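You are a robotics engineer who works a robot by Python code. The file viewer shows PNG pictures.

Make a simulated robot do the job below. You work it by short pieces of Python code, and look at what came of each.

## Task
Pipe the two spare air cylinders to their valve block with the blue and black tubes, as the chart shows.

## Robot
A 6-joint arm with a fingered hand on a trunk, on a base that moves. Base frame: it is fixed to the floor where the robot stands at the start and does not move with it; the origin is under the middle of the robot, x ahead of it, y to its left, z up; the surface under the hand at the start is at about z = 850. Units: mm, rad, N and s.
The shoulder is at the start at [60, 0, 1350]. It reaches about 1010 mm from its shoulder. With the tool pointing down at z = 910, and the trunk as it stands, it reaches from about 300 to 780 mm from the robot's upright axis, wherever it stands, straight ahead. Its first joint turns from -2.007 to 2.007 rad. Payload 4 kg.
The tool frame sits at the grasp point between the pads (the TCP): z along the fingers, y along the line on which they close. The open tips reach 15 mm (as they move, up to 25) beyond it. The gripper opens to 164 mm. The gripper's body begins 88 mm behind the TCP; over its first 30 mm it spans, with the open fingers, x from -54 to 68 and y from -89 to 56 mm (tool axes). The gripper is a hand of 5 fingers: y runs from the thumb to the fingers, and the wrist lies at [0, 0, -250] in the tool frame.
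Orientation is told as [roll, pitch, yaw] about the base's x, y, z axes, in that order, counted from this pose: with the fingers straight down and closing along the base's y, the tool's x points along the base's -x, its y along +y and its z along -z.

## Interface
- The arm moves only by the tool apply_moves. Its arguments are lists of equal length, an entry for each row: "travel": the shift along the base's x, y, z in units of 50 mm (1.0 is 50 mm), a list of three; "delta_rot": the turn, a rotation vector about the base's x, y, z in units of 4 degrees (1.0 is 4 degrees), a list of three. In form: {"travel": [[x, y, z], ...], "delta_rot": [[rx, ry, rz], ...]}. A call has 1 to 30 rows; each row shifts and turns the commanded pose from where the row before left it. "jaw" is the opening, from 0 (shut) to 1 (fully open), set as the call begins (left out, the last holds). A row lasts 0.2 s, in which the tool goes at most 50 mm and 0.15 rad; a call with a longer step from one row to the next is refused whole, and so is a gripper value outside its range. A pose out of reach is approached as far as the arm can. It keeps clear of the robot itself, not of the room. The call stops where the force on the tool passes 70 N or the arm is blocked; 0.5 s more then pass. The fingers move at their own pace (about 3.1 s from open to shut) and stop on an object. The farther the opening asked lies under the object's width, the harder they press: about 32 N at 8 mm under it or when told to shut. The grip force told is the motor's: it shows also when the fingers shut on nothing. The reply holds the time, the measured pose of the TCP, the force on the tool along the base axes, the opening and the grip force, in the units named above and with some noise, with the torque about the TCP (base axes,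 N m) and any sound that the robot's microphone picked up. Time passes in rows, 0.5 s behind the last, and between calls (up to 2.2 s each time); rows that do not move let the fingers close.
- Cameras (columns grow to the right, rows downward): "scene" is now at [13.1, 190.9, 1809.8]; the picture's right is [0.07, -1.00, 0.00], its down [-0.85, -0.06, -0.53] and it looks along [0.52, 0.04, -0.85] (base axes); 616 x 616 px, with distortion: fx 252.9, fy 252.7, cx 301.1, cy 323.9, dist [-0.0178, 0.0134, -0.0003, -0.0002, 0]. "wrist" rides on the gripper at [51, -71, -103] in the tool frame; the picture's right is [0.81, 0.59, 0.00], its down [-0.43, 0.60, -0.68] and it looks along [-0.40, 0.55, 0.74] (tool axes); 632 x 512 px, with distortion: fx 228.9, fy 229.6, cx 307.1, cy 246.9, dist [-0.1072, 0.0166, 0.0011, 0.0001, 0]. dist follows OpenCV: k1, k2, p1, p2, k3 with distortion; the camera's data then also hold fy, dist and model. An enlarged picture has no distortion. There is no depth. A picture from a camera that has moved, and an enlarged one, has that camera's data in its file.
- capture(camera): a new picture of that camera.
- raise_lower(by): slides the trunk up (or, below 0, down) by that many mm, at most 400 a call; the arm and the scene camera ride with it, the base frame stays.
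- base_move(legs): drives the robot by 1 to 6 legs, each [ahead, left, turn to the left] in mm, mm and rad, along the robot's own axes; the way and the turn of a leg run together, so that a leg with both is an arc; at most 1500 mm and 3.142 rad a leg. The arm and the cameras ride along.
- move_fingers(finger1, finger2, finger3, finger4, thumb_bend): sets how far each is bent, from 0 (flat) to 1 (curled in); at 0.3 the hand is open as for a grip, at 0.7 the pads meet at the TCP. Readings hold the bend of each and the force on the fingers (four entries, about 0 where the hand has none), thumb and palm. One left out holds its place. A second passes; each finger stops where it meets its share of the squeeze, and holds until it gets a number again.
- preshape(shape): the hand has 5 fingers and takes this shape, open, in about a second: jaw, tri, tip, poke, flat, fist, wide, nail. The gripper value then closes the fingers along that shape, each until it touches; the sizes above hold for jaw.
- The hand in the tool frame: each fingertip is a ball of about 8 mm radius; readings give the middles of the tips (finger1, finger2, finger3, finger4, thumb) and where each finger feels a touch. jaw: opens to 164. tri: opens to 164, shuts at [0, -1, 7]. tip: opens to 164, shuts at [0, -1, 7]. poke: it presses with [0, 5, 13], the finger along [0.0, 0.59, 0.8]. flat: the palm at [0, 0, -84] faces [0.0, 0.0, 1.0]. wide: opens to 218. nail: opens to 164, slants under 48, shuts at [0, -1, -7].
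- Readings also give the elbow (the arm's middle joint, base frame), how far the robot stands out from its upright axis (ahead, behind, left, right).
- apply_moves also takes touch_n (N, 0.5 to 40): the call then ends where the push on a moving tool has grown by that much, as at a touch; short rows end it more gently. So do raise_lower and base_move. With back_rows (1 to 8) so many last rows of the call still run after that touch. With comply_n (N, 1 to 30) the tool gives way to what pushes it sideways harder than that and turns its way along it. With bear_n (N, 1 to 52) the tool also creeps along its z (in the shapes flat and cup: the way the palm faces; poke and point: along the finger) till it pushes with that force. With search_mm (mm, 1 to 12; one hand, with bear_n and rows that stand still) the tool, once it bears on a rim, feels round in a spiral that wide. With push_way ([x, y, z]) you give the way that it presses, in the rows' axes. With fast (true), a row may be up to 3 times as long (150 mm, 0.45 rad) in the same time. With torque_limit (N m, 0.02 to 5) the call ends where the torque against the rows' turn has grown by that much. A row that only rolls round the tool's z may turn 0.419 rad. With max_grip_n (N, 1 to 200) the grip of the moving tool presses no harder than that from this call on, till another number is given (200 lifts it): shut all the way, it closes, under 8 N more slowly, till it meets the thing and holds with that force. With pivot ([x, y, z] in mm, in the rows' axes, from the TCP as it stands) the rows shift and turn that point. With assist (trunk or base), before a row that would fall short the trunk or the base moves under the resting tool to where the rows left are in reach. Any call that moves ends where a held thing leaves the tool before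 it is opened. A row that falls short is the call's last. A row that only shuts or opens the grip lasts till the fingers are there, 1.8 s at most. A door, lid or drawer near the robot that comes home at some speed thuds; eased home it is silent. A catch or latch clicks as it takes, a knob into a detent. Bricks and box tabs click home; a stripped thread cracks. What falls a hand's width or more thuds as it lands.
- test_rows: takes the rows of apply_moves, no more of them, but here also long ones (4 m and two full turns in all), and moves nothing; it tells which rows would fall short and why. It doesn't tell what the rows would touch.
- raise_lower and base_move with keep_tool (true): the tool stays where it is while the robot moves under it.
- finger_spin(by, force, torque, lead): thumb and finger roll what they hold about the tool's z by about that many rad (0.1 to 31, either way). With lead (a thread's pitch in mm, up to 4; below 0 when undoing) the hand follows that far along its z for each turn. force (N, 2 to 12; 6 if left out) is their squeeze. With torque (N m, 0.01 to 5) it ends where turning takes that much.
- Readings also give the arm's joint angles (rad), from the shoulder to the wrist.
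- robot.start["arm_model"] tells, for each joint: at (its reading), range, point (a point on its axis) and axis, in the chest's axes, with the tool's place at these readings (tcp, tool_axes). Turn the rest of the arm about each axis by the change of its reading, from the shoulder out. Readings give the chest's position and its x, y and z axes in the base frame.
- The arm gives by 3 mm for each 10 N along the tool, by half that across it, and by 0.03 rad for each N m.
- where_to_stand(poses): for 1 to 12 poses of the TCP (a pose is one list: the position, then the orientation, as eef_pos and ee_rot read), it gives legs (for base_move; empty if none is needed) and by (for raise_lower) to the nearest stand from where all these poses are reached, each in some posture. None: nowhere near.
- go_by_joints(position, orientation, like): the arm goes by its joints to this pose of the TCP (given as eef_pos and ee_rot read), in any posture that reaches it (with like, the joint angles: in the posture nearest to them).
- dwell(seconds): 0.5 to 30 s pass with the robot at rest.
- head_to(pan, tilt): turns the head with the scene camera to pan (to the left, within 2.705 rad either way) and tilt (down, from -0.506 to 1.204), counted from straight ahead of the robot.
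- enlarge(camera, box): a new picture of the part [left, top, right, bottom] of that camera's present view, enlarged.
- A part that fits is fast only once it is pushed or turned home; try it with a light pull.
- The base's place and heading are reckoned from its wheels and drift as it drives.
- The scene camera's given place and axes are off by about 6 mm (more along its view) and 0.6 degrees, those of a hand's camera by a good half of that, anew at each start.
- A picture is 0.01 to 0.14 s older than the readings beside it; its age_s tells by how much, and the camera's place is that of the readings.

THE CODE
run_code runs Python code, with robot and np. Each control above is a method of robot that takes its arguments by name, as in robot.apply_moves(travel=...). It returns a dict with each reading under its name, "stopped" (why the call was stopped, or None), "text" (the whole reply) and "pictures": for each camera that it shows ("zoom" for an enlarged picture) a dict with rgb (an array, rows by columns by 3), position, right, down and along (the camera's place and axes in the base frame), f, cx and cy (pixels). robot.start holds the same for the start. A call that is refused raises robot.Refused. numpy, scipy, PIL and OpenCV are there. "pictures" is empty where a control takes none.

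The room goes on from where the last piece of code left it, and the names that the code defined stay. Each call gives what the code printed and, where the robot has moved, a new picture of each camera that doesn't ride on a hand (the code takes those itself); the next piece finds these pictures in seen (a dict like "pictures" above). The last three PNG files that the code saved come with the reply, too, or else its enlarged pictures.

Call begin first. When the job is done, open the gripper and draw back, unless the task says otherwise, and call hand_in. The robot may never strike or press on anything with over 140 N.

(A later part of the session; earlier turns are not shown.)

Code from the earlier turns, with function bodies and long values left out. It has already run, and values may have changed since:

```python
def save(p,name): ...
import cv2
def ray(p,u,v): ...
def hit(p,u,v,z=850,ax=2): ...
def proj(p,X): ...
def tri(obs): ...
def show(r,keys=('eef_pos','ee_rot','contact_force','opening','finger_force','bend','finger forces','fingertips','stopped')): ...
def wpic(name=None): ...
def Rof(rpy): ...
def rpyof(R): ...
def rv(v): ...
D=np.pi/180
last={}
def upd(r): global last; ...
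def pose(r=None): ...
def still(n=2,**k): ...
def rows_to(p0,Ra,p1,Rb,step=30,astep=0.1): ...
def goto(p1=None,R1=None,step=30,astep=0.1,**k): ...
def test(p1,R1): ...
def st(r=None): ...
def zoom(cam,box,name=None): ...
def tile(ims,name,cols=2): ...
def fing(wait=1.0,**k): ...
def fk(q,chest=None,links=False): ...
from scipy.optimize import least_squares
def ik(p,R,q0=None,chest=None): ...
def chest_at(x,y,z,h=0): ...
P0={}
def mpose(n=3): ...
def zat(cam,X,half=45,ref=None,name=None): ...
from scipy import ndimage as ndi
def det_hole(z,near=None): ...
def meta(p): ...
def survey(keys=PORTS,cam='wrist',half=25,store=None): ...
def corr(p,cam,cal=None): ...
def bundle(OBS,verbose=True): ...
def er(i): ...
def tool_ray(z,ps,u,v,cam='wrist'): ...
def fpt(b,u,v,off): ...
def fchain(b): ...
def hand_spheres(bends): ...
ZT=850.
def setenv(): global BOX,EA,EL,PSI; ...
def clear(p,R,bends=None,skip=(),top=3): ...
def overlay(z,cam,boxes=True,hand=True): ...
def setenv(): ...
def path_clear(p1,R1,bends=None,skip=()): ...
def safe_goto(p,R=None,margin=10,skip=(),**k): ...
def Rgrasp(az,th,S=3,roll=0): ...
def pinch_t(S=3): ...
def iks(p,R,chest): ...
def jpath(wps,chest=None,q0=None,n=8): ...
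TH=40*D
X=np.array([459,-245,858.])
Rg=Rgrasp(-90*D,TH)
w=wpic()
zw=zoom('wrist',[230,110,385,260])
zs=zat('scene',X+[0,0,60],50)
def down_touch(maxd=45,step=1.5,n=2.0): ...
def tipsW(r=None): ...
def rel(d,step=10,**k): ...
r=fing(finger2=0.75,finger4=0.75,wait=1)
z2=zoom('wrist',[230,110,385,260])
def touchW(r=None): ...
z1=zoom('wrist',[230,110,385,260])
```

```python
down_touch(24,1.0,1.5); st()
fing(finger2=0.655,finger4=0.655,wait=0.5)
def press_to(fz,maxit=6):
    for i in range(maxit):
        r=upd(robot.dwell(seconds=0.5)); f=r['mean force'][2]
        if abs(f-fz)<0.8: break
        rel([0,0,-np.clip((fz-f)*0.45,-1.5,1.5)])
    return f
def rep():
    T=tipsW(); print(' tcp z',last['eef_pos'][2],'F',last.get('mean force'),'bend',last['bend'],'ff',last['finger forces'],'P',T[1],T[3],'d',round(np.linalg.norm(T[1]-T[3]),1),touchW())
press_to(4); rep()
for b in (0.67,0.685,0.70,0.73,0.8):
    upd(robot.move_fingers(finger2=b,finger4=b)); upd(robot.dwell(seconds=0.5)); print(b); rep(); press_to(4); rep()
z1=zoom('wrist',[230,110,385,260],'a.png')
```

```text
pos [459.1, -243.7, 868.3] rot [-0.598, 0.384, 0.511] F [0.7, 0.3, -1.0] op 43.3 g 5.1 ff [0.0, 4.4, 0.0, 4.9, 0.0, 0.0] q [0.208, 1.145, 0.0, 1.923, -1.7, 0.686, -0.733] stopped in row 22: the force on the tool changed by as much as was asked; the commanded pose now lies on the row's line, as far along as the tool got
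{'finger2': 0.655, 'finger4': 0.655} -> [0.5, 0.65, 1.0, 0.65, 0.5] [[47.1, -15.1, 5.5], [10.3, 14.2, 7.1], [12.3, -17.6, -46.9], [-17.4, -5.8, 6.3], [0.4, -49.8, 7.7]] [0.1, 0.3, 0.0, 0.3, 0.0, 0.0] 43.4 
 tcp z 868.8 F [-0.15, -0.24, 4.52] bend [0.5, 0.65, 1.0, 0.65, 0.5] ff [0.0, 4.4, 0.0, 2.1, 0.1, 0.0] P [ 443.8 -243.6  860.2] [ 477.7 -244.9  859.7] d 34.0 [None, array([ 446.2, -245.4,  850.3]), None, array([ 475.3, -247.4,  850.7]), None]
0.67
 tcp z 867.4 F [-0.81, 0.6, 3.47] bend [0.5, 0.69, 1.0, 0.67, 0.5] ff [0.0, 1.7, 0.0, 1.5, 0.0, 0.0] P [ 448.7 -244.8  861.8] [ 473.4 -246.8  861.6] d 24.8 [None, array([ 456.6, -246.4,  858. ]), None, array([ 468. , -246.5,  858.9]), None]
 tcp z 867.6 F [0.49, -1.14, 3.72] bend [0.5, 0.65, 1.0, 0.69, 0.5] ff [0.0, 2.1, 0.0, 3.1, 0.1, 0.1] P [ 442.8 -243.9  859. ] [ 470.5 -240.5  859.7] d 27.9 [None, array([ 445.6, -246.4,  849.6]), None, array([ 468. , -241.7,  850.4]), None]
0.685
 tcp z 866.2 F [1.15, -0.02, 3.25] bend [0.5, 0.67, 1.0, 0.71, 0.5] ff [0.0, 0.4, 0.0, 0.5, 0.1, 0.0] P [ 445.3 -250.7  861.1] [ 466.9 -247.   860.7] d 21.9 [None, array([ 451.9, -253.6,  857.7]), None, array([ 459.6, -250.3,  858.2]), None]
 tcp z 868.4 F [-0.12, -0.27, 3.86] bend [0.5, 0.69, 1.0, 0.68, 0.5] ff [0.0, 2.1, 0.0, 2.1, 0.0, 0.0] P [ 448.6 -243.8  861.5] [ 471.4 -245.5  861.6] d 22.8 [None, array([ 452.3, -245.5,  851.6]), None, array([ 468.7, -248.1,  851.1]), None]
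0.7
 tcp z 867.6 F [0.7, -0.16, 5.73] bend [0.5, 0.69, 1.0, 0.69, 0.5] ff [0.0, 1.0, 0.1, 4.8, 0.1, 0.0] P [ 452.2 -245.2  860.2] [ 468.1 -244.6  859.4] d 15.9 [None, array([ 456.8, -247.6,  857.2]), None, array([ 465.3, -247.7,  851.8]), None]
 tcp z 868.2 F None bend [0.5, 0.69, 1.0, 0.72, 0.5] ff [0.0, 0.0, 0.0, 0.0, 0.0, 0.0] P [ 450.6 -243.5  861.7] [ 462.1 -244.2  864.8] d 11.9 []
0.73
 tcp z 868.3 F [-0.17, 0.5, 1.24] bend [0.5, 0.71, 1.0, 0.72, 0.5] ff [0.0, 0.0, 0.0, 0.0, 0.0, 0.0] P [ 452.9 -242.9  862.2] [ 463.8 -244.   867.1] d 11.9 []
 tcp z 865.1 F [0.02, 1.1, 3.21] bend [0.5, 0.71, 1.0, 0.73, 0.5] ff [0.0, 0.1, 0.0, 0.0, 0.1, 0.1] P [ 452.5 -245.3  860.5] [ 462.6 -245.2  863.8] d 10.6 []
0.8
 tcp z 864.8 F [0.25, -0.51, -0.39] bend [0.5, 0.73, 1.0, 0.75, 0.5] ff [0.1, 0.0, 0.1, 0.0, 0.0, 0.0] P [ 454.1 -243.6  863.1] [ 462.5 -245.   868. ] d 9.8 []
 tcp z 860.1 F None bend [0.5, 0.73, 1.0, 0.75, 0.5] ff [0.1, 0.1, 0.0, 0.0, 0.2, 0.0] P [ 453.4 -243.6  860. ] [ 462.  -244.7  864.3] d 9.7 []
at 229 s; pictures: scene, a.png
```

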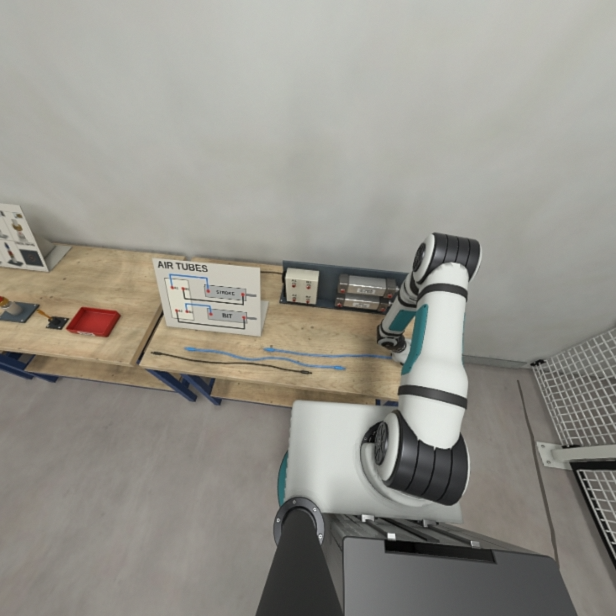

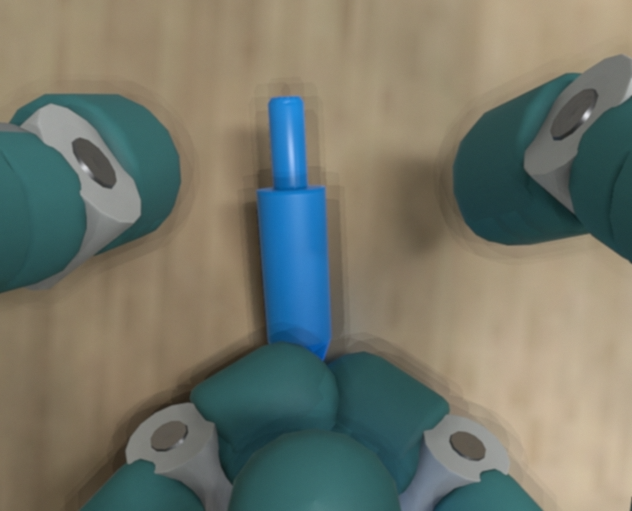

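```python
rel([0,0,12],3); fing(finger2=0.62,finger4=0.62,wait=0.5); rel([0,0,20],5); st()
ZB=[230,110,385,260]
def plug_mask(z,col):
    im=np.asarray(z['rgb']).astype(float); r,g,b=im[...,0],im[...,1],im[...,2]
    if col=='blue': m=(b>g*1.22+3)&(b>r*1.8+5)&(b>70)
    else: m=(im.max(2)<75)&(im.max(2)-im.min(2)<16)
    return ndi.binary_opening(m,iterations=2)
z1=zoom('wrist',ZB); m=plug_mask(z1,'blue'); tile([z1,np.repeat(m[...,None]*255,3,2)],'a.png')
```

```text
{'finger2': 0.62, 'finger4': 0.62} -> [0.5, 0.62, 1.0, 0.62, 0.5] [[47.1, -15.1, 5.5], [14.0, 19.1, 6.6], [12.3, -17.6, -46.9], [-22.4, -7.0, 5.9], [-0.3, -49.3, 7.8]] [0.0, 0.0, 0.0, 0.1, 0.0, 0.0] 43.4 
pos [457.9, -243.8, 889.2] rot [-0.599, 0.386, 0.51] F [-0.3, 0.2, -0.3] op 43.4 g 0.1 ff [0.1, 0.1, 0.1, 0.1, 0.0, 0.0] q [0.206, 1.082, 0.0, 1.969, -1.679, 0.684, -0.759]
at 233 s; pictures: scene, a.png
```

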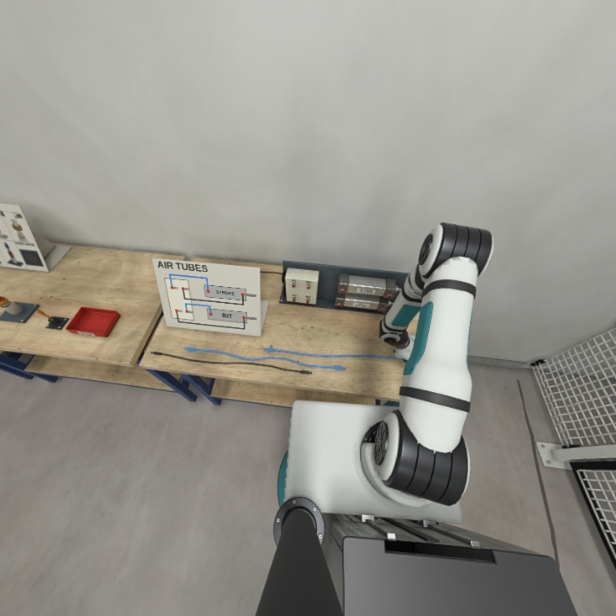

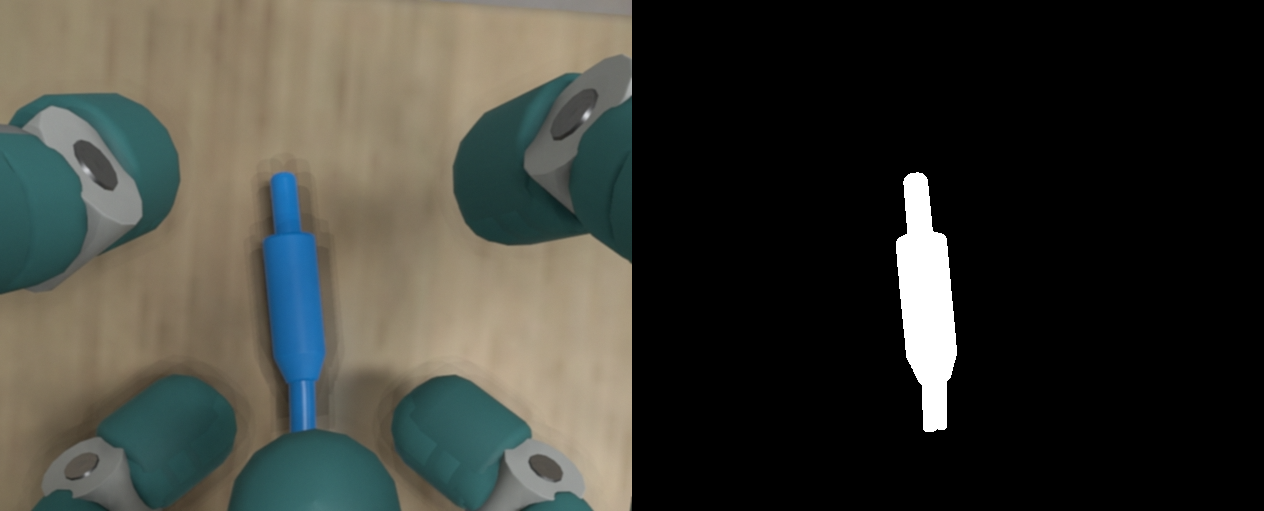

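```python
def teal_mask(z):
    im=np.asarray(z['rgb']).astype(float); r,g,b=im[...,0],im[...,1],im[...,2]
    return ndi.binary_opening((g>r*1.35+4)&(b<g*1.2+3)&(b>r*1.25),iterations=1)
def sil_pts(tip,d,o,smax=45):
    P=[]
    def fr(c):
        n=np.cross(d,c-o); n/=np.linalg.norm(n); return n,np.cross(n,d)
    for s,r in [(s,3.0) for s in np.arange(2,11.1,1.5)]+[(s,6.0) for s in np.arange(16.5,39,1.5)]+[(42.5,5.2),(44,4.6)]:
        if s>smax: continue
        c=tip-d*s; n,m=fr(c); P+=[c+n*r,c-n*r]
    for s,r,angs in ((0,2.6,np.linspace(-45,45,7)),(14.0,5.75,[-62,-52,-45,45,52,62])):
        c=tip-d*s; n,m=fr(c); v=(c-o)/np.linalg.norm(c-o); fw=d-v*(d@v); sg=1 if m@fw>0 else -1
        for a in angs: P.append(c+r*(n*np.sin(a*D)+sg*m*np.cos(a*D)))
    return np.array(P)
def projN(p,X):
    X=X-p['position']; zc=X@p['along']; return np.c_[p['f']*(X@p['right'])/zc+p['cx'],p['f']*(X@p['down'])/zc+p['cy']]
def dvec(az,el): return np.array([np.cos(az)*np.cos(el),np.sin(az)*np.cos(el),np.sin(el)])
def fit_plug(views,col,tip0,d0,mode='table',smax=45,sig=(4,0.15),draw=True,masks=None):
    V=[]
    for i,(z,cam) in enumerate(views):
        m=plug_mask(z,col) if masks is None else masks[i]
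        sd=np.where(m,-(ndi.distance_transform_edt(m)-0.5),ndi.distance_transform_edt(~m)-0.5)
        V.append((corr(z,cam),ndi.gaussian_filter(sd,0.7),ndi.distance_transform_edt(~teal_mask(z))))
    x0=np.r_[tip0,np.arctan2(d0[1],d0[0]),np.arcsin(d0[2])]; x=x0.copy()
    def samp(A,uv): return ndi.map_coordinates(A,[uv[:,1],uv[:,0]],order=1,mode='nearest')
    for it,fs in enumerate((3,1,0.3,0.15)):
        use=[samp(v[2],projN(v[0],sil_pts(x[:3],dvec(x[3],x[4]),v[0]['position'],smax)))>5 for v in V]
        def f(x):
            r=[]
            for v,u in zip(V,use):
                P=sil_pts(x[:3],dvec(x[3],x[4]),v[0]['position'],smax); k=((x[:3]-v[0]['position'])@v[0]['along'])/v[0]['f']
                r+=list(samp(v[1],projN(v[0],P[u]))*k)
            if mode=='table': r+=[(x[2]-ZT-6)*10,x[4]*300]
            else: r+=list((x[:3]-x0[:3])/sig[0]*0.15)+[(x[4]-x0[4])/sig[1]*0.15]
            return np.array(r)
        s=least_squares(f,x,loss='soft_l1' if it<2 else 'cauchy',f_scale=fs,x_scale=[1,1,1,.03,.03],diff_step=None); x=s.x
    ims=[]
    for (z,cam),v,u in zip(views,V,use):
        im=np.ascontiguousarray(z['rgb']).astype(np.uint8).copy()
        for uv in projN(v[0],sil_pts(x[:3],dvec(x[3],x[4]),v[0]['position'],smax)[u]): cv2.circle(im,(int(round(uv[0])),int(round(uv[1]))),2,(255,255,0),-1)
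        ims.append(im)
    print('plug tip',x[:3],'az %.1f el %.1f'%(x[3]/D,x[4]/D),'med res %.2f'%np.median(np.abs(s.fun)),'n',len(s.fun))
    return x[:3],dvec(x[3],x[4]),ims
c=corr(z1,'wrist'); t0=hit(c,283,174,856); b0=hit(c,301,380,856)
tip,d,ims=fit_plug([(z1,'wrist')],'blue',t0,(t0-b0)/np.linalg.norm(t0-b0))
def fine(p,R,tol=0.8,it=3,**k):
    for i in range(it):
        goto(p,R,step=8,astep=0.05,**k)
        if last['stopped']: break
        e=np.linalg.norm(pose()[0]-p)
        if e<tol: break
    return e
def pinch(tip,d,s=33,b=0.78,th=None):
    th=TH if th is None else th
    Rg=Rgrasp(np.arctan2(d[1],d[0]),th); X=tip-d*s; X[2]=ZT+10
    pt=er(3)*3.0+[0,0,7]
    fing(finger2=0.64,finger4=0.64,wait=0)
    fine(X-Rg@pt+[0,0,9],Rg)
    down_touch(15,0.7,1.5); rel([0,0,0.8]); rep()
    upd(robot.move_fingers(finger2=0.678,finger4=0.678)); rep()
    down_touch(4,0.35,1.2); rep()
    upd(robot.move_fingers(finger2=b,finger4=b)); upd(robot.dwell(seconds=0.5)); rep()
pinch(tip,d)
z2=zoom('wrist',ZB); tile([ims[0],z2],'a.png')
```

```text
plug tip [ 466.2 -298.7  856. ] az -84.8 el 0.0 med res 0.17 n 63
{'finger2': 0.64, 'finger4': 0.64} -> [0.5, 0.64, 1.0, 0.64, 0.5] [[47.1, -15.1, 5.5], [11.7, 15.3, 6.0], [12.3, -17.6, -46.9], [-18.4, -4.9, 5.8], [-0.3, -49.3, 7.8]] [0.1, 0.1, 0.0, 0.0, 0.0, 0.0] 43.4 
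 tcp z 868.2 F None bend [0.5, 0.65, 1.0, 0.64, 0.5] ff [0.0, 0.0, 0.0, 0.1, 0.0, 0.0] P [ 445.2 -267.7  860.6] [ 482.2 -261.   858.2] d 37.7 []
 tcp z 868.3 F [0.02, -0.08, 0.0] bend [0.5, 0.67, 1.0, 0.67, 0.5] ff [0.0, 0.0, 0.0, 0.2, 0.1, 0.0] P [ 449.4 -265.2  861.2] [ 476.6 -262.8  859.2] d 27.4 []
 tcp z 868.2 F None bend [0.5, 0.67, 1.0, 0.67, 0.5] ff [0.0, 0.0, 0.0, 1.2, 0.0, 0.0] P [ 449.3 -265.4  861.2] [ 475.2 -263.6  860. ] d 25.9 [None, None, None, array([ 474.4, -266.3,  850.4]), None]
 tcp z 868.0 F [0.37, 0.07, -0.18] bend [0.5, 0.72, 1.0, 0.68, 0.5] ff [0.0, 9.9, 0.1, 9.6, 0.1, 0.1] P [ 455.8 -266.3  865.8] [ 476.2 -264.7  862.3] d 20.8 [None, array([ 460.2, -268.3,  861.1]), None, array([ 469.7, -265.2,  860.8]), None]
at 246 s; pictures: scene, a.png
```

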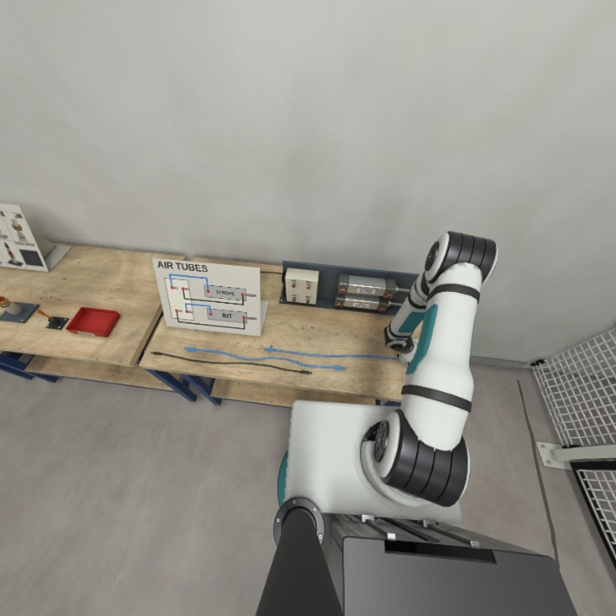

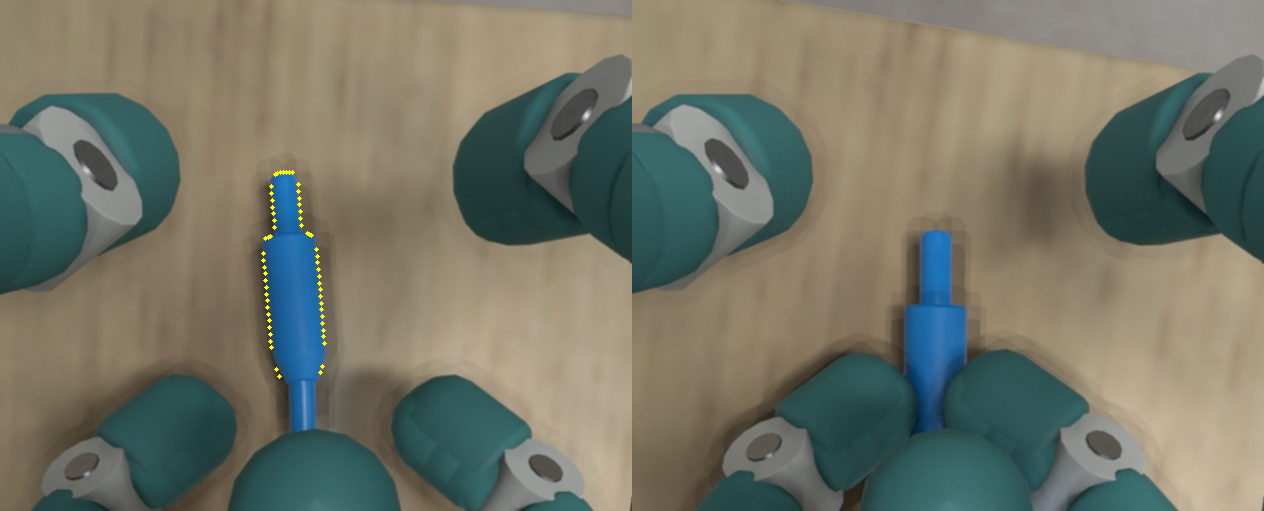

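```python
rel([0,0,30],5); rep(); z1=zoom('wrist',ZB)
rel([0,30,70],10); rep(); z2=zoom('wrist',ZB)
p,R=pose(); 
R1=Rgrasp(-50*D,TH); X1=np.array([540,-150,970.])
jpath([(X1-R1@pinch_t(),R1)])
safe_goto(X1-R1@pinch_t(),R1,step=12,astep=0.05); rep(); z3_=zoom('wrist',ZB)
tile([z1,z2,z3_,zoom('scene',[230,260,450,420])],'a.png')
```

```text
tcp z 898.8 F None bend [0.5, 0.72, 1.0, 0.68, 0.5] ff [0.0, 9.8, 0.0, 9.7, 0.0, 0.0] P [ 455.1 -265.8  896.6] [ 475.5 -264.2  893.1] d 20.8 [None, array([ 458.6, -267.2,  891.2]), None, array([ 469.3, -264.6,  891.5]), None]
 tcp z 968.6 F None bend [0.5, 0.72, 1.0, 0.68, 0.5] ff [0.0, 9.7, 0.0, 9.6, 0.0, 0.0] P [ 456.4 -235.1  966.4] [ 476.8 -233.5  962.9] d 20.8 [None, array([ 461. , -237.1,  960.3]), None, array([ 470.9, -234.4,  960.9]), None]
[0.07, 0.81, 2.19, -2.2, 0.61, -0.8] err 0 min|q5| 0.61 maxjump 0.07
 tcp z 977.2 F None bend [0.5, 0.72, 1.0, 0.68, 0.5] ff [0.2, 10.5, 0.1, 9.6, 0.1, 0.0] P [ 534.9 -155.6  975. ] [ 550.8 -142.7  971.5] d 20.8 [None, array([ 539.7, -154.5,  969.1]), None, array([ 545.9, -146.3,  970.1]), None]
at 253 s; pictures: scene, a.png
```

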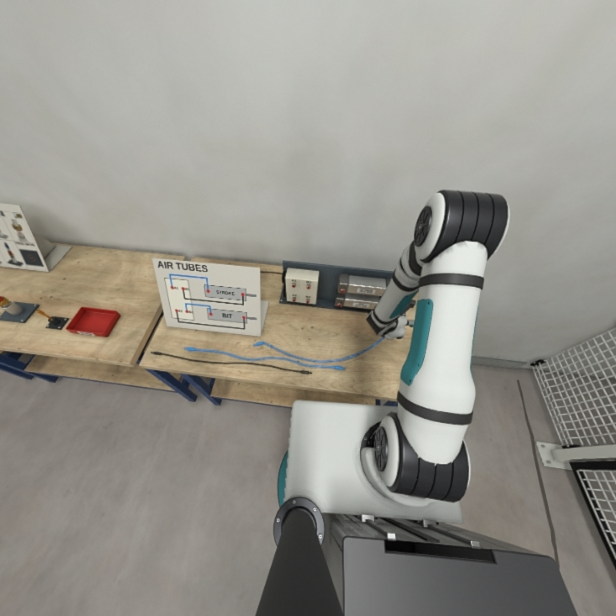

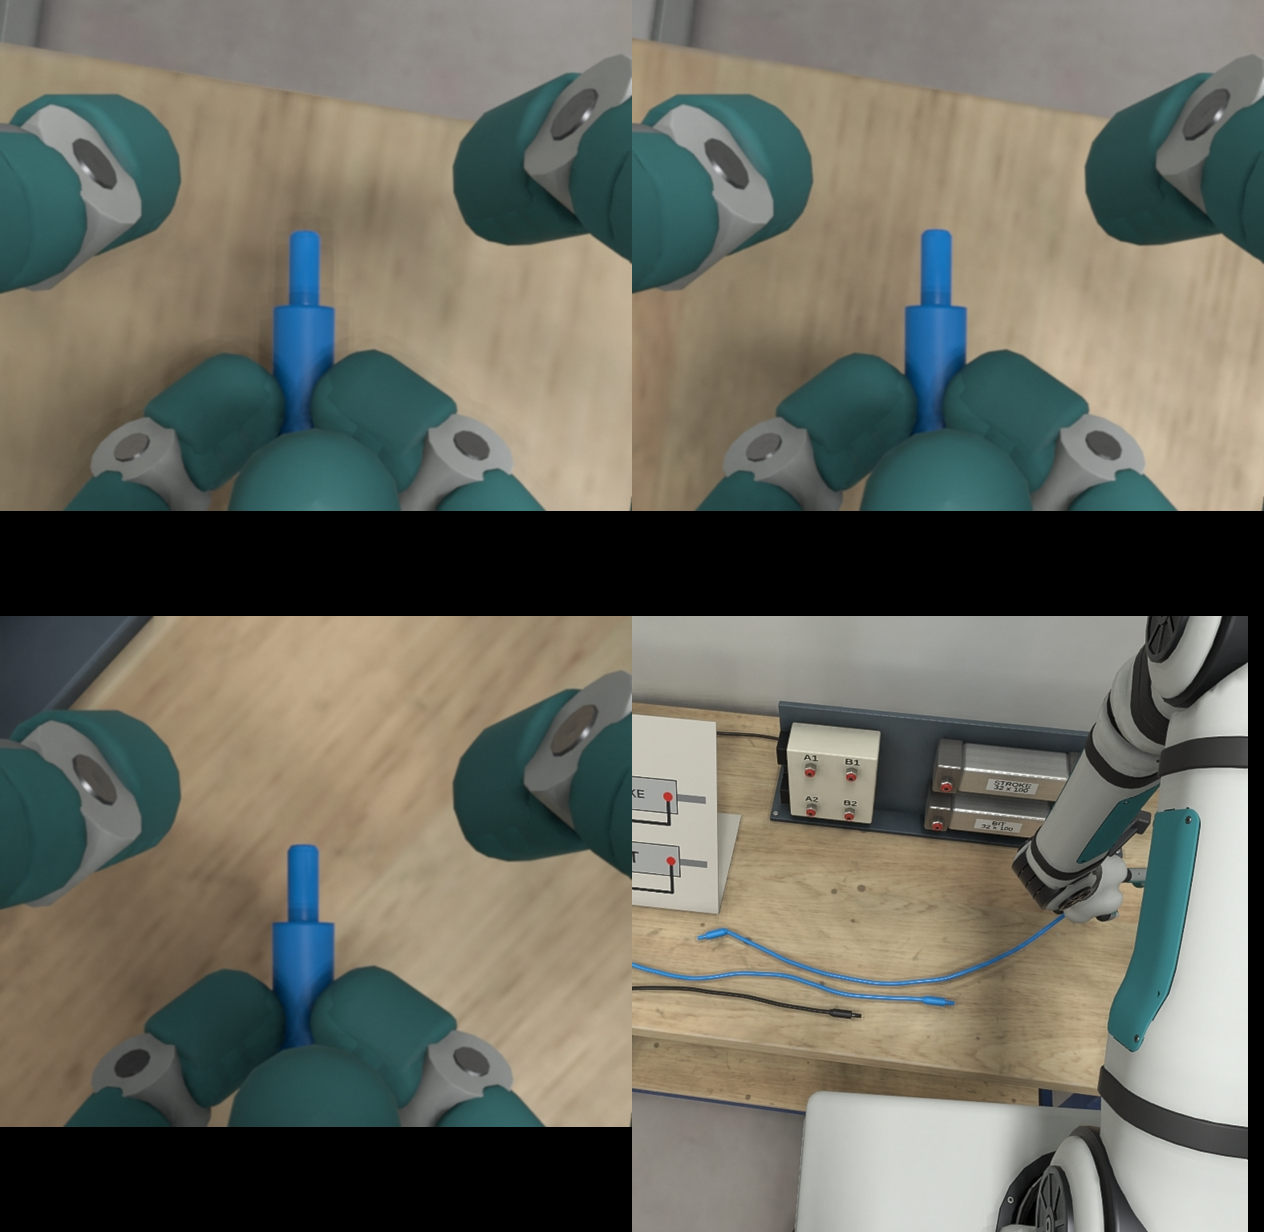

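```python
def port_pose(k,gap,th=None,roll=0):
    R=Rgrasp(PSI,TH if th is None else th,3,roll); return P0[k]-EA*(gap+33)-R@pinch_t(),R
for bx,by,cz in ((-60,-300,1250),(-60,-300,1150),(-100,-250,1100),(-60,-400,1200)):
    ch=chest_at(bx,by,cz); q,e=ik(*pose(),[0,0.6,0,2,-1.2,0.7,-1.5],ch); print(bx,by,cz,q,e)
    jpath([port_pose('BL',80),port_pose('BL',-14),port_pose('SL',80)],ch,q)
```

```text
-60 -300 1250 [-0.6  0.7  0.   1.8 -1.1  0.8 -1.5] 0.0
[-0.78, 0.89, 1.7, -1.47, 0.51, -1.6] err 0 min|q5| 0.51 maxjump 0.05
[-0.66, 1.01, 1.42, -1.27, 0.47, -1.93] err 0 min|q5| 0.47 maxjump 0.05
[-0.78, 0.68, 1.75, -1.22, 0.54, -1.89] err 0 min|q5| 0.48 maxjump 0.05
-60 -300 1150 [-0.6  0.5  0.   1.9 -0.9  0.9 -1.7] 0.0
[-0.78, 0.68, 1.75, -1.21, 0.54, -1.9] err 0 min|q5| 0.54 maxjump 0.05
[-0.66, 0.82, 1.48, -1.04, 0.52, -2.19] err 0 min|q5| 0.52 maxjump 0.04
[-0.78, 0.51, 1.74, -0.96, 0.63, -2.19] err 0 min|q5| 0.53 maxjump 0.04
-100 -250 1100 [-0.4  0.5  0.   1.8 -0.9  0.9 -1.9] 0.0
[-0.66, 0.58, 1.76, -1.1, 0.5, -2.12] err 0 min|q5| 0.5 maxjump 0.06
[-0.56, 0.75, 1.46, -0.89, 0.51, -2.43] err 0 min|q5| 0.5 maxjump 0.05
[-0.66, 0.43, 1.71, -0.84, 0.62, -2.43] err 0 min|q5| 0.52 maxjump 0.05
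-60 -400 1200 [-0.7  0.8  0.   1.6 -0.9  1.  -1.6] 0.0
[-0.9, 0.93, 1.42, -1.08, 0.64, -1.96] err 0 min|q5| 0.64 maxjump 0.07
[-0.78, 1.08, 1.12, -0.93, 0.65, -2.24] err 0 min|q5| 0.64 maxjump 0.05
[-0.9, 0.77, 1.44, -0.92, 0.72, -2.15] err 0 min|q5| 0.65 maxjump 0.06
at 253 s; pictures: none, as the robot has not moved
```

```python
sc=robot.start['pictures']['scene']
print('cable',hit(sc,540,480,0),hit(sc,556,560,0),'fence',hit(sc,545,455,0),hit(sc,585,480,0))
r=upd(robot.raise_lower(by=-150,keep_tool=True)); st()
r=upd(robot.base_move(legs=[[-60,-300,0]],keep_tool=True)); st(); print(r['robot x, y, heading'],r['chest position']); rep()
upd(robot.head_to(pan=0.072,tilt=0.85))
zs=zat('scene',pose()[0],50); zw=zoom('wrist',ZB); tile([zs,zw],'a.png')
```

```text
cable [  115.5 -1262.2     0. ] [ -242.2 -1180.6     0. ] fence [  257.3 -1352.9     0. ] [  140.2 -1526.4    -0. ]
pos [538.8, -150.0, 977.4] rot [-0.591, 0.392, 1.205] F [0.4, -0.2, 0.2] op 43.3 g 10.4 ff [0.1, 10.9, 0.0, 9.4, 0.1, 0.0] q [0.07, 0.37, 0.0, 2.316, -1.696, 0.489, -1.386] 
pos [540.2, -151.9, 974.9] rot [-0.591, 0.392, 1.205] F [-0.1, 0.2, -0.2] op 43.3 g 10.6 ff [0.0, 11.0, 0.1, 9.3, 0.1, 0.1] q [-0.56, 0.618, 0.0, 1.866, -1.005, 0.853, -1.571] 
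[-61.8, -304.4, -0.002] [-56.8, -300.2, 1200.1]
 tcp z 974.9 F None bend [0.5, 0.72, 1.0, 0.68, 0.5] ff [0.0, 11.0, 0.1, 9.3, 0.1, 0.1] P [ 536.4 -157.6  972.8] [ 551.8 -146.4  969.4] d 19.4 [None, array([ 539.8, -156.5,  966.1]), None, array([ 548. , -149.1,  967.6]), None]
at 264 s; pictures: scene, a.png
```

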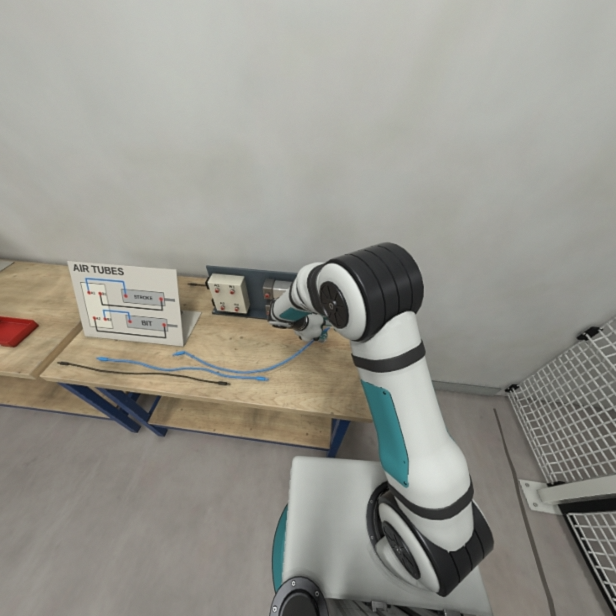

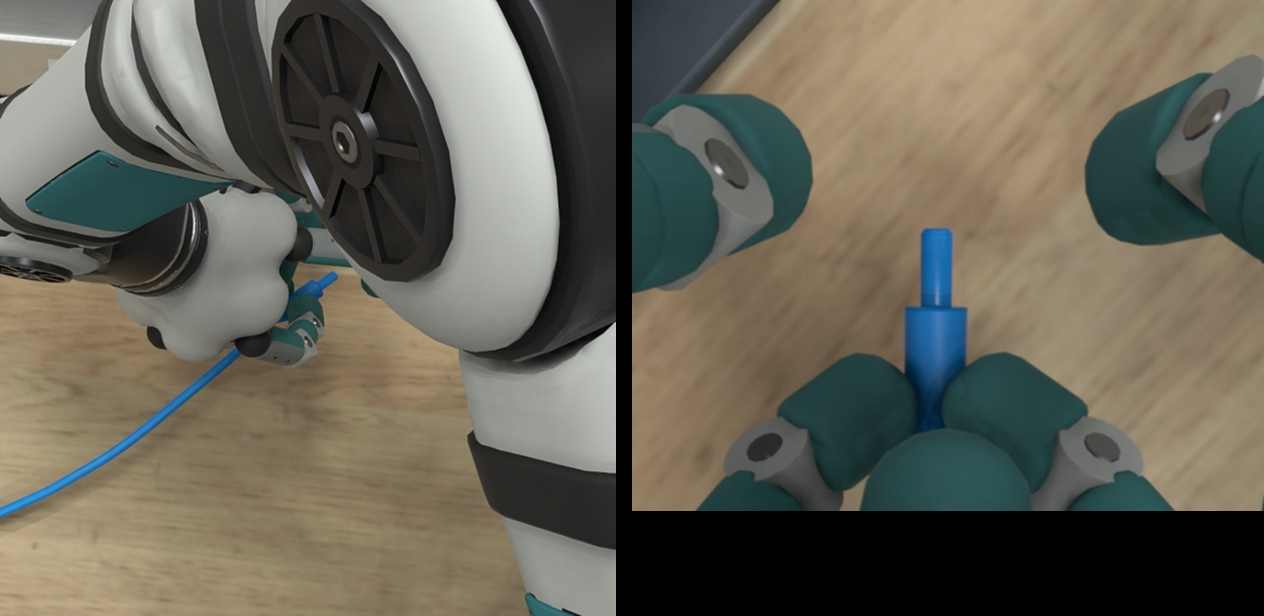

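```python
def inhand_guess():
    p,R=pose(); F=-er(3); dt=F*np.cos(TH)+np.array([0,0,1])*np.sin(TH); ut=F*np.sin(TH)-np.array([0,0,1])*np.cos(TH)
    return p+R@(er(3)*3+[0,0,7]+dt*33-ut*3.5),R@dt
def to_tool(tip,d):
    p,R=pose(); F=-er(3); dt=F*np.cos(TH)+np.array([0,0,1])*np.sin(TH); ut=F*np.sin(TH)-np.array([0,0,1])*np.cos(TH); lt=np.cross(ut,dt)
    t=R.T@(tip-p); dd=R.T@d; B=np.array([dt,lt,ut]); e=B@dd
    print('  in hand: fwd/left/up',B@(t-(er(3)*3+[0,0,7])),'yaw %.1f pitch %.1f'%(np.arctan2(e[1],e[0])/D,np.arcsin(e[2])/D))
    return t,dd
zs=zat('scene',inhand_guess()[0],22); zw=zoom('wrist',[262,140,352,235])
t0,d0=inhand_guess()
tip,d,ims=fit_plug([(zw,'wrist')],'blue',t0,d0,mode='hand',smax=27); to_tool(tip,d)
tip2,d2,ims2=fit_plug([(zs,'scene')],'blue',tip,d,mode='hand',smax=24); to_tool(tip2,d2)
tip3,d3,ims3=fit_plug([(zw,'wrist'),(zs,'scene')],'blue',tip,d,mode='hand',smax=24); to_tool(tip3,d3)
tile(ims+ims2+ims3,'a.png')
O=[]; print(survey(cam='scene',half=14,store=O))
for o in O: print(o['k'],hit(corr(o['p'],'scene'),*o['uv'],P0[o['k']][2])-P0[o['k']])
```

```text
plug tip [ 564.9 -179.6  968.4] az -50.3 el 9.2 med res 0.13 n 44
  in hand: fwd/left/up [34.8  1.5  0.8] yaw -0.2 pitch 9.3
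plug tip [ 601.  -181.7  928.8] az -67.2 el 35.0 med res 0.05 n 38
  in hand: fwd/left/up [ 59.6  28.2 -38.6] yaw -17.3 pitch 35.0
plug tip [ 563.5 -178.   974.5] az -51.4 el 19.4 med res 0.28 n 77
  in hand: fwd/left/up [32.6  1.4  6.9] yaw -1.4 pitch 19.5
['A1', 'B1', 'A2', 'B2', 'SL']
A1 [ 1.2 -1.1  0. ]
B1 [ 1.5 -0.9  0. ]
A2 [ 1.3 -0.3  0. ]
B2 [ 1.6 -0.7  0. ]
SL [ 1.2 -1.9  0. ]
at 264 s; pictures: a.png
```

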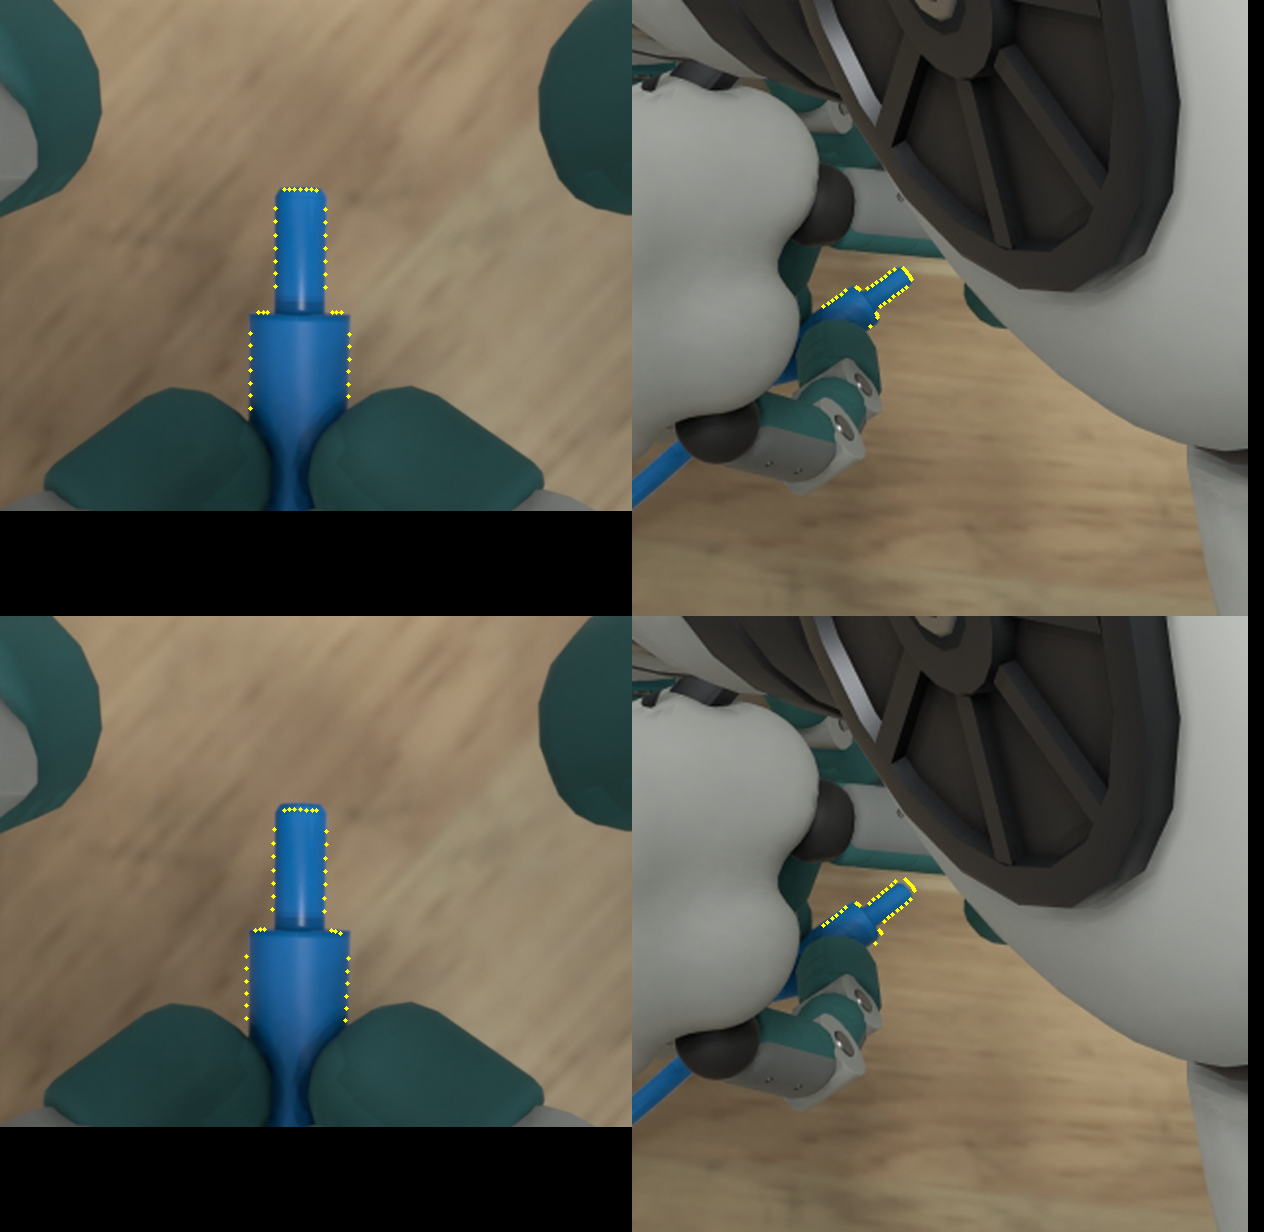

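```python
ims=[]
for b in (0.62,0.645,0.66):
    upd(robot.move_fingers(finger1=b,thumb_bend=b)); upd(robot.dwell(seconds=0.5)); print(b,last['bend'],last['finger forces'],last['fingertips'])
    zw=zoom('wrist',[262,140,352,235]); ims.append(zw)
    tip,d,_=fit_plug([(zw,'wrist')],'blue',tip,d,mode='hand',smax=27); to_tool(tip,d)
ims.append(zat('scene',tip,22)); tile(ims,'a.png')
```

```text
0.62 [0.62, 0.72, 1.0, 0.68, 0.62] [0.1, 11.1, 0.0, 9.4, 0.0, 0.0] [[22.7, -8.7, 6.4], [5.4, 3.8, 2.9], [12.3, -17.6, -46.9], [-10.7, -6.5, 6.2], [-0.4, -25.4, 7.1]]
plug tip [ 566.  -180.9  964.7] az -50.3 el 9.3 med res 0.02 n 43
  in hand: fwd/left/up [37.3  0.6 -5.4] yaw -0.2 pitch 9.4
0.645 [0.64, 0.72, 1.0, 0.68, 0.64] [0.0, 11.1, 0.0, 9.3, 0.0, 0.1] [[19.9, -5.8, 6.8], [5.4, 3.8, 2.9], [12.3, -17.6, -46.9], [-10.7, -6.5, 6.2], [-0.5, -20.5, 6.0]]
plug tip [ 566.  -180.8  964.8] az -50.8 el 9.3 med res 0.04 n 34
  in hand: fwd/left/up [37.3  0.6 -5.3] yaw -0.7 pitch 9.4
0.66 [0.66, 0.72, 1.0, 0.68, 0.66] [0.0, 11.7, 0.0, 9.3, 0.2, 0.0] [[16.2, -4.2, 7.4], [5.0, 4.3, 3.0], [12.3, -17.6, -46.9], [-10.7, -6.5, 6.2], [-0.1, -16.6, 6.7]]
plug tip [ 565.4 -181.2  964.6] az -53.1 el 10.9 med res 0.03 n 24
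  in hand: fwd/left/up [37.1 -0.1 -5.6] yaw -3.0 pitch 11.0
at 268 s; pictures: scene, a.png
```

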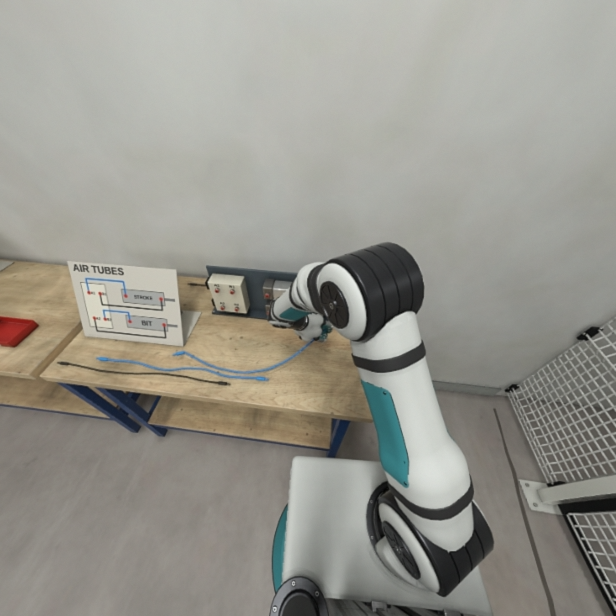

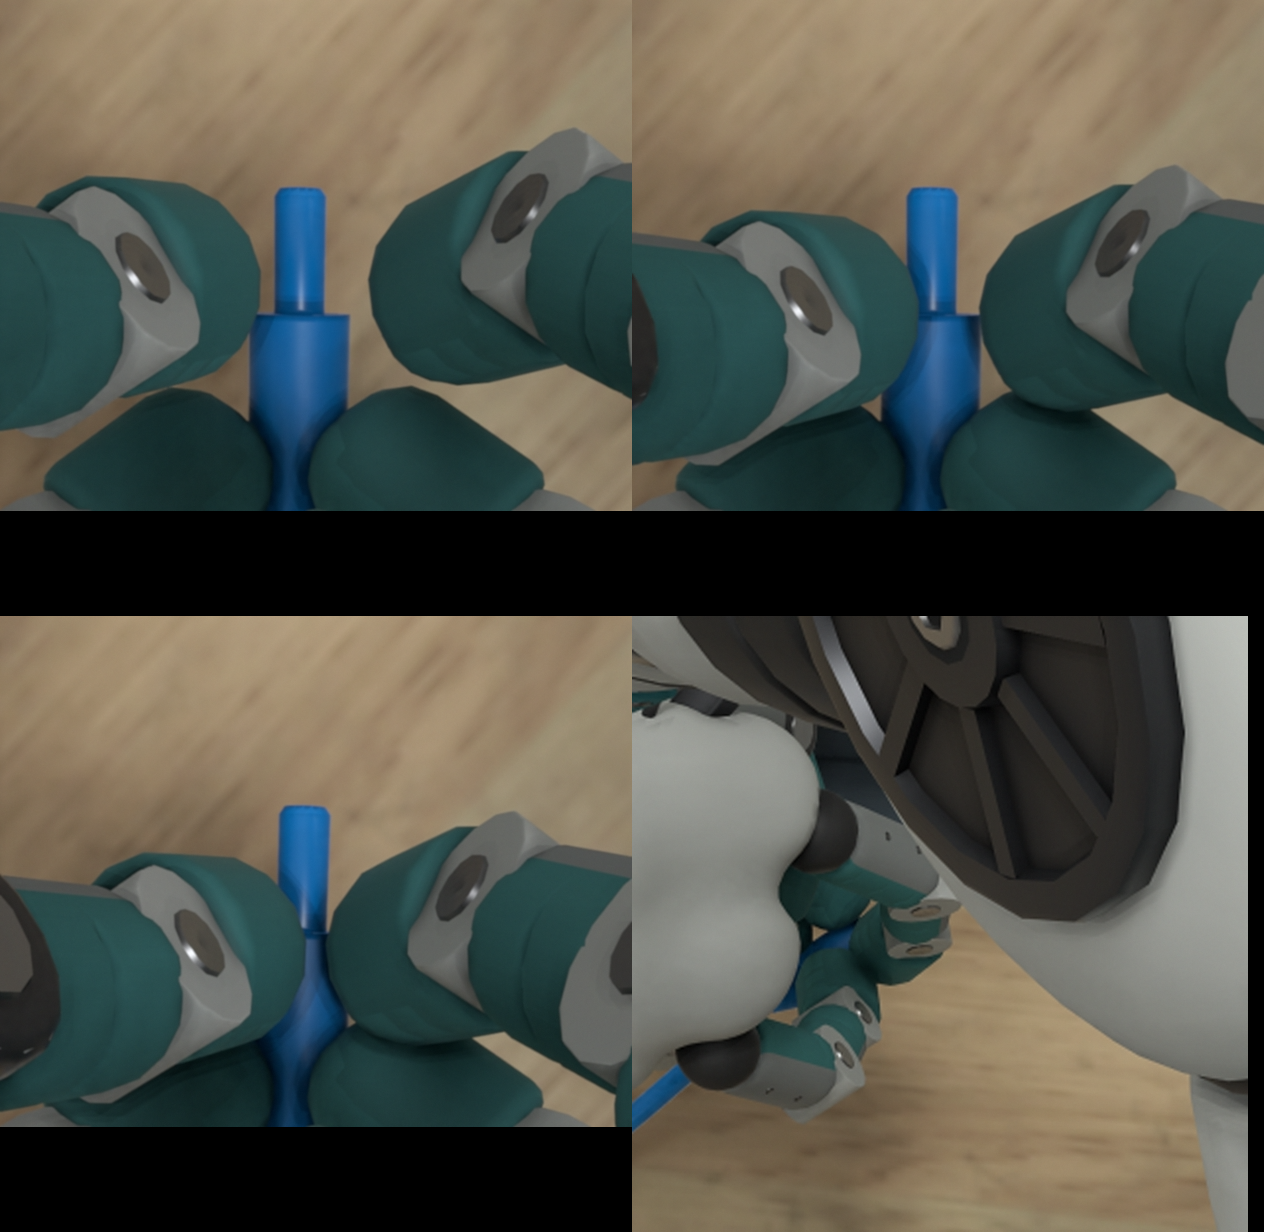

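```python
upd(robot.move_fingers(finger1=0.615,thumb_bend=0.615))
zw=zoom('wrist',[262,140,352,235]); t0,d0=inhand_guess()
tip,d,_=fit_plug([(zw,'wrist')],'blue',t0,d0,mode='hand',smax=27); TT,DT=to_tool(tip,d)
def frame_t(DT):
    u=-np.array([0,0,1.]); u=u-DT*(u@DT); l=np.cross(er(3),[0,0,1.]); l=l-DT*(l@DT); l/=np.linalg.norm(l)
    if np.cross(DT,l)@u<0: l=-l
    return np.array([DT,l,np.cross(DT,l)]).T
def plug_pose(X,az,roll=0,el=0):
    d=dvec(az,el); l=np.cross([0,0,1.],d); l/=np.linalg.norm(l); l=rv(d*roll)@l
    R=np.array([d,l,np.cross(d,l)]).T@frame_t(DT).T
    return np.array(X)-R@TT,R
print(clear(*plug_pose(P0['BL']+EA*14,PSI),top=6))
for X,az in (([590,-80,950],-35*D),([600,0,935],-20*D),(P0['BL']-EA*55+[0,0,5],PSI)):
    if safe_goto(*plug_pose(X,az),step=12,astep=0.05) is None: break
    st()
tile([wpic(),zoom('wrist',[262,140,352,235]),zoom('scene',[50,240,350,420])],'a.png')
```

```text
plug tip [ 564.6 -179.8  970.2] az -51.0 el 9.0 med res 0.16 n 44
  in hand: fwd/left/up [35.5  0.2  0.1] yaw -0.9 pitch 9.1
[(1.9, 'cyl', 'f1.1'), (3.0, 'fitBL', 'f5.2'), (15.1, 'fitSL', 'f5.0'), (39.5, 'panel', 'cam'), (60.0, 'block', 'f5.0'), (69.7, 'table', 'f4.2')]
pos [561.2, -59.8, 960.8] rot [-0.449, 0.303, 1.534] F [0.3, -1.1, -0.3] op 16.2 g 9.8 ff [0.0, 11.0, 0.0, 9.2, 0.0, 0.0] q [-0.602, 0.667, 0.0, 1.742, -0.829, 0.698, -1.929] 
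pos [565.0, 10.7, 949.7] rot [-0.454, 0.312, 1.791] F [0.0, -0.1, 0.0] op 16.2 g 9.2 ff [0.0, 9.2, 0.1, 8.8, 0.0, 0.1] q [-0.677, 0.728, 0.0, 1.674, -0.866, 0.618, -2.063] 
pos [567.9, 70.8, 940.7] rot [-0.45, 0.301, 2.07] F [0.7, 0.2, 1.4] op 16.2 g 8.9 ff [0.1, 9.3, 0.1, 9.1, 0.0, 0.1] q [-0.709, 0.77, 0.0, 1.62, -0.84, 0.49, -2.3]
at 275 s; pictures: scene, a.png
```

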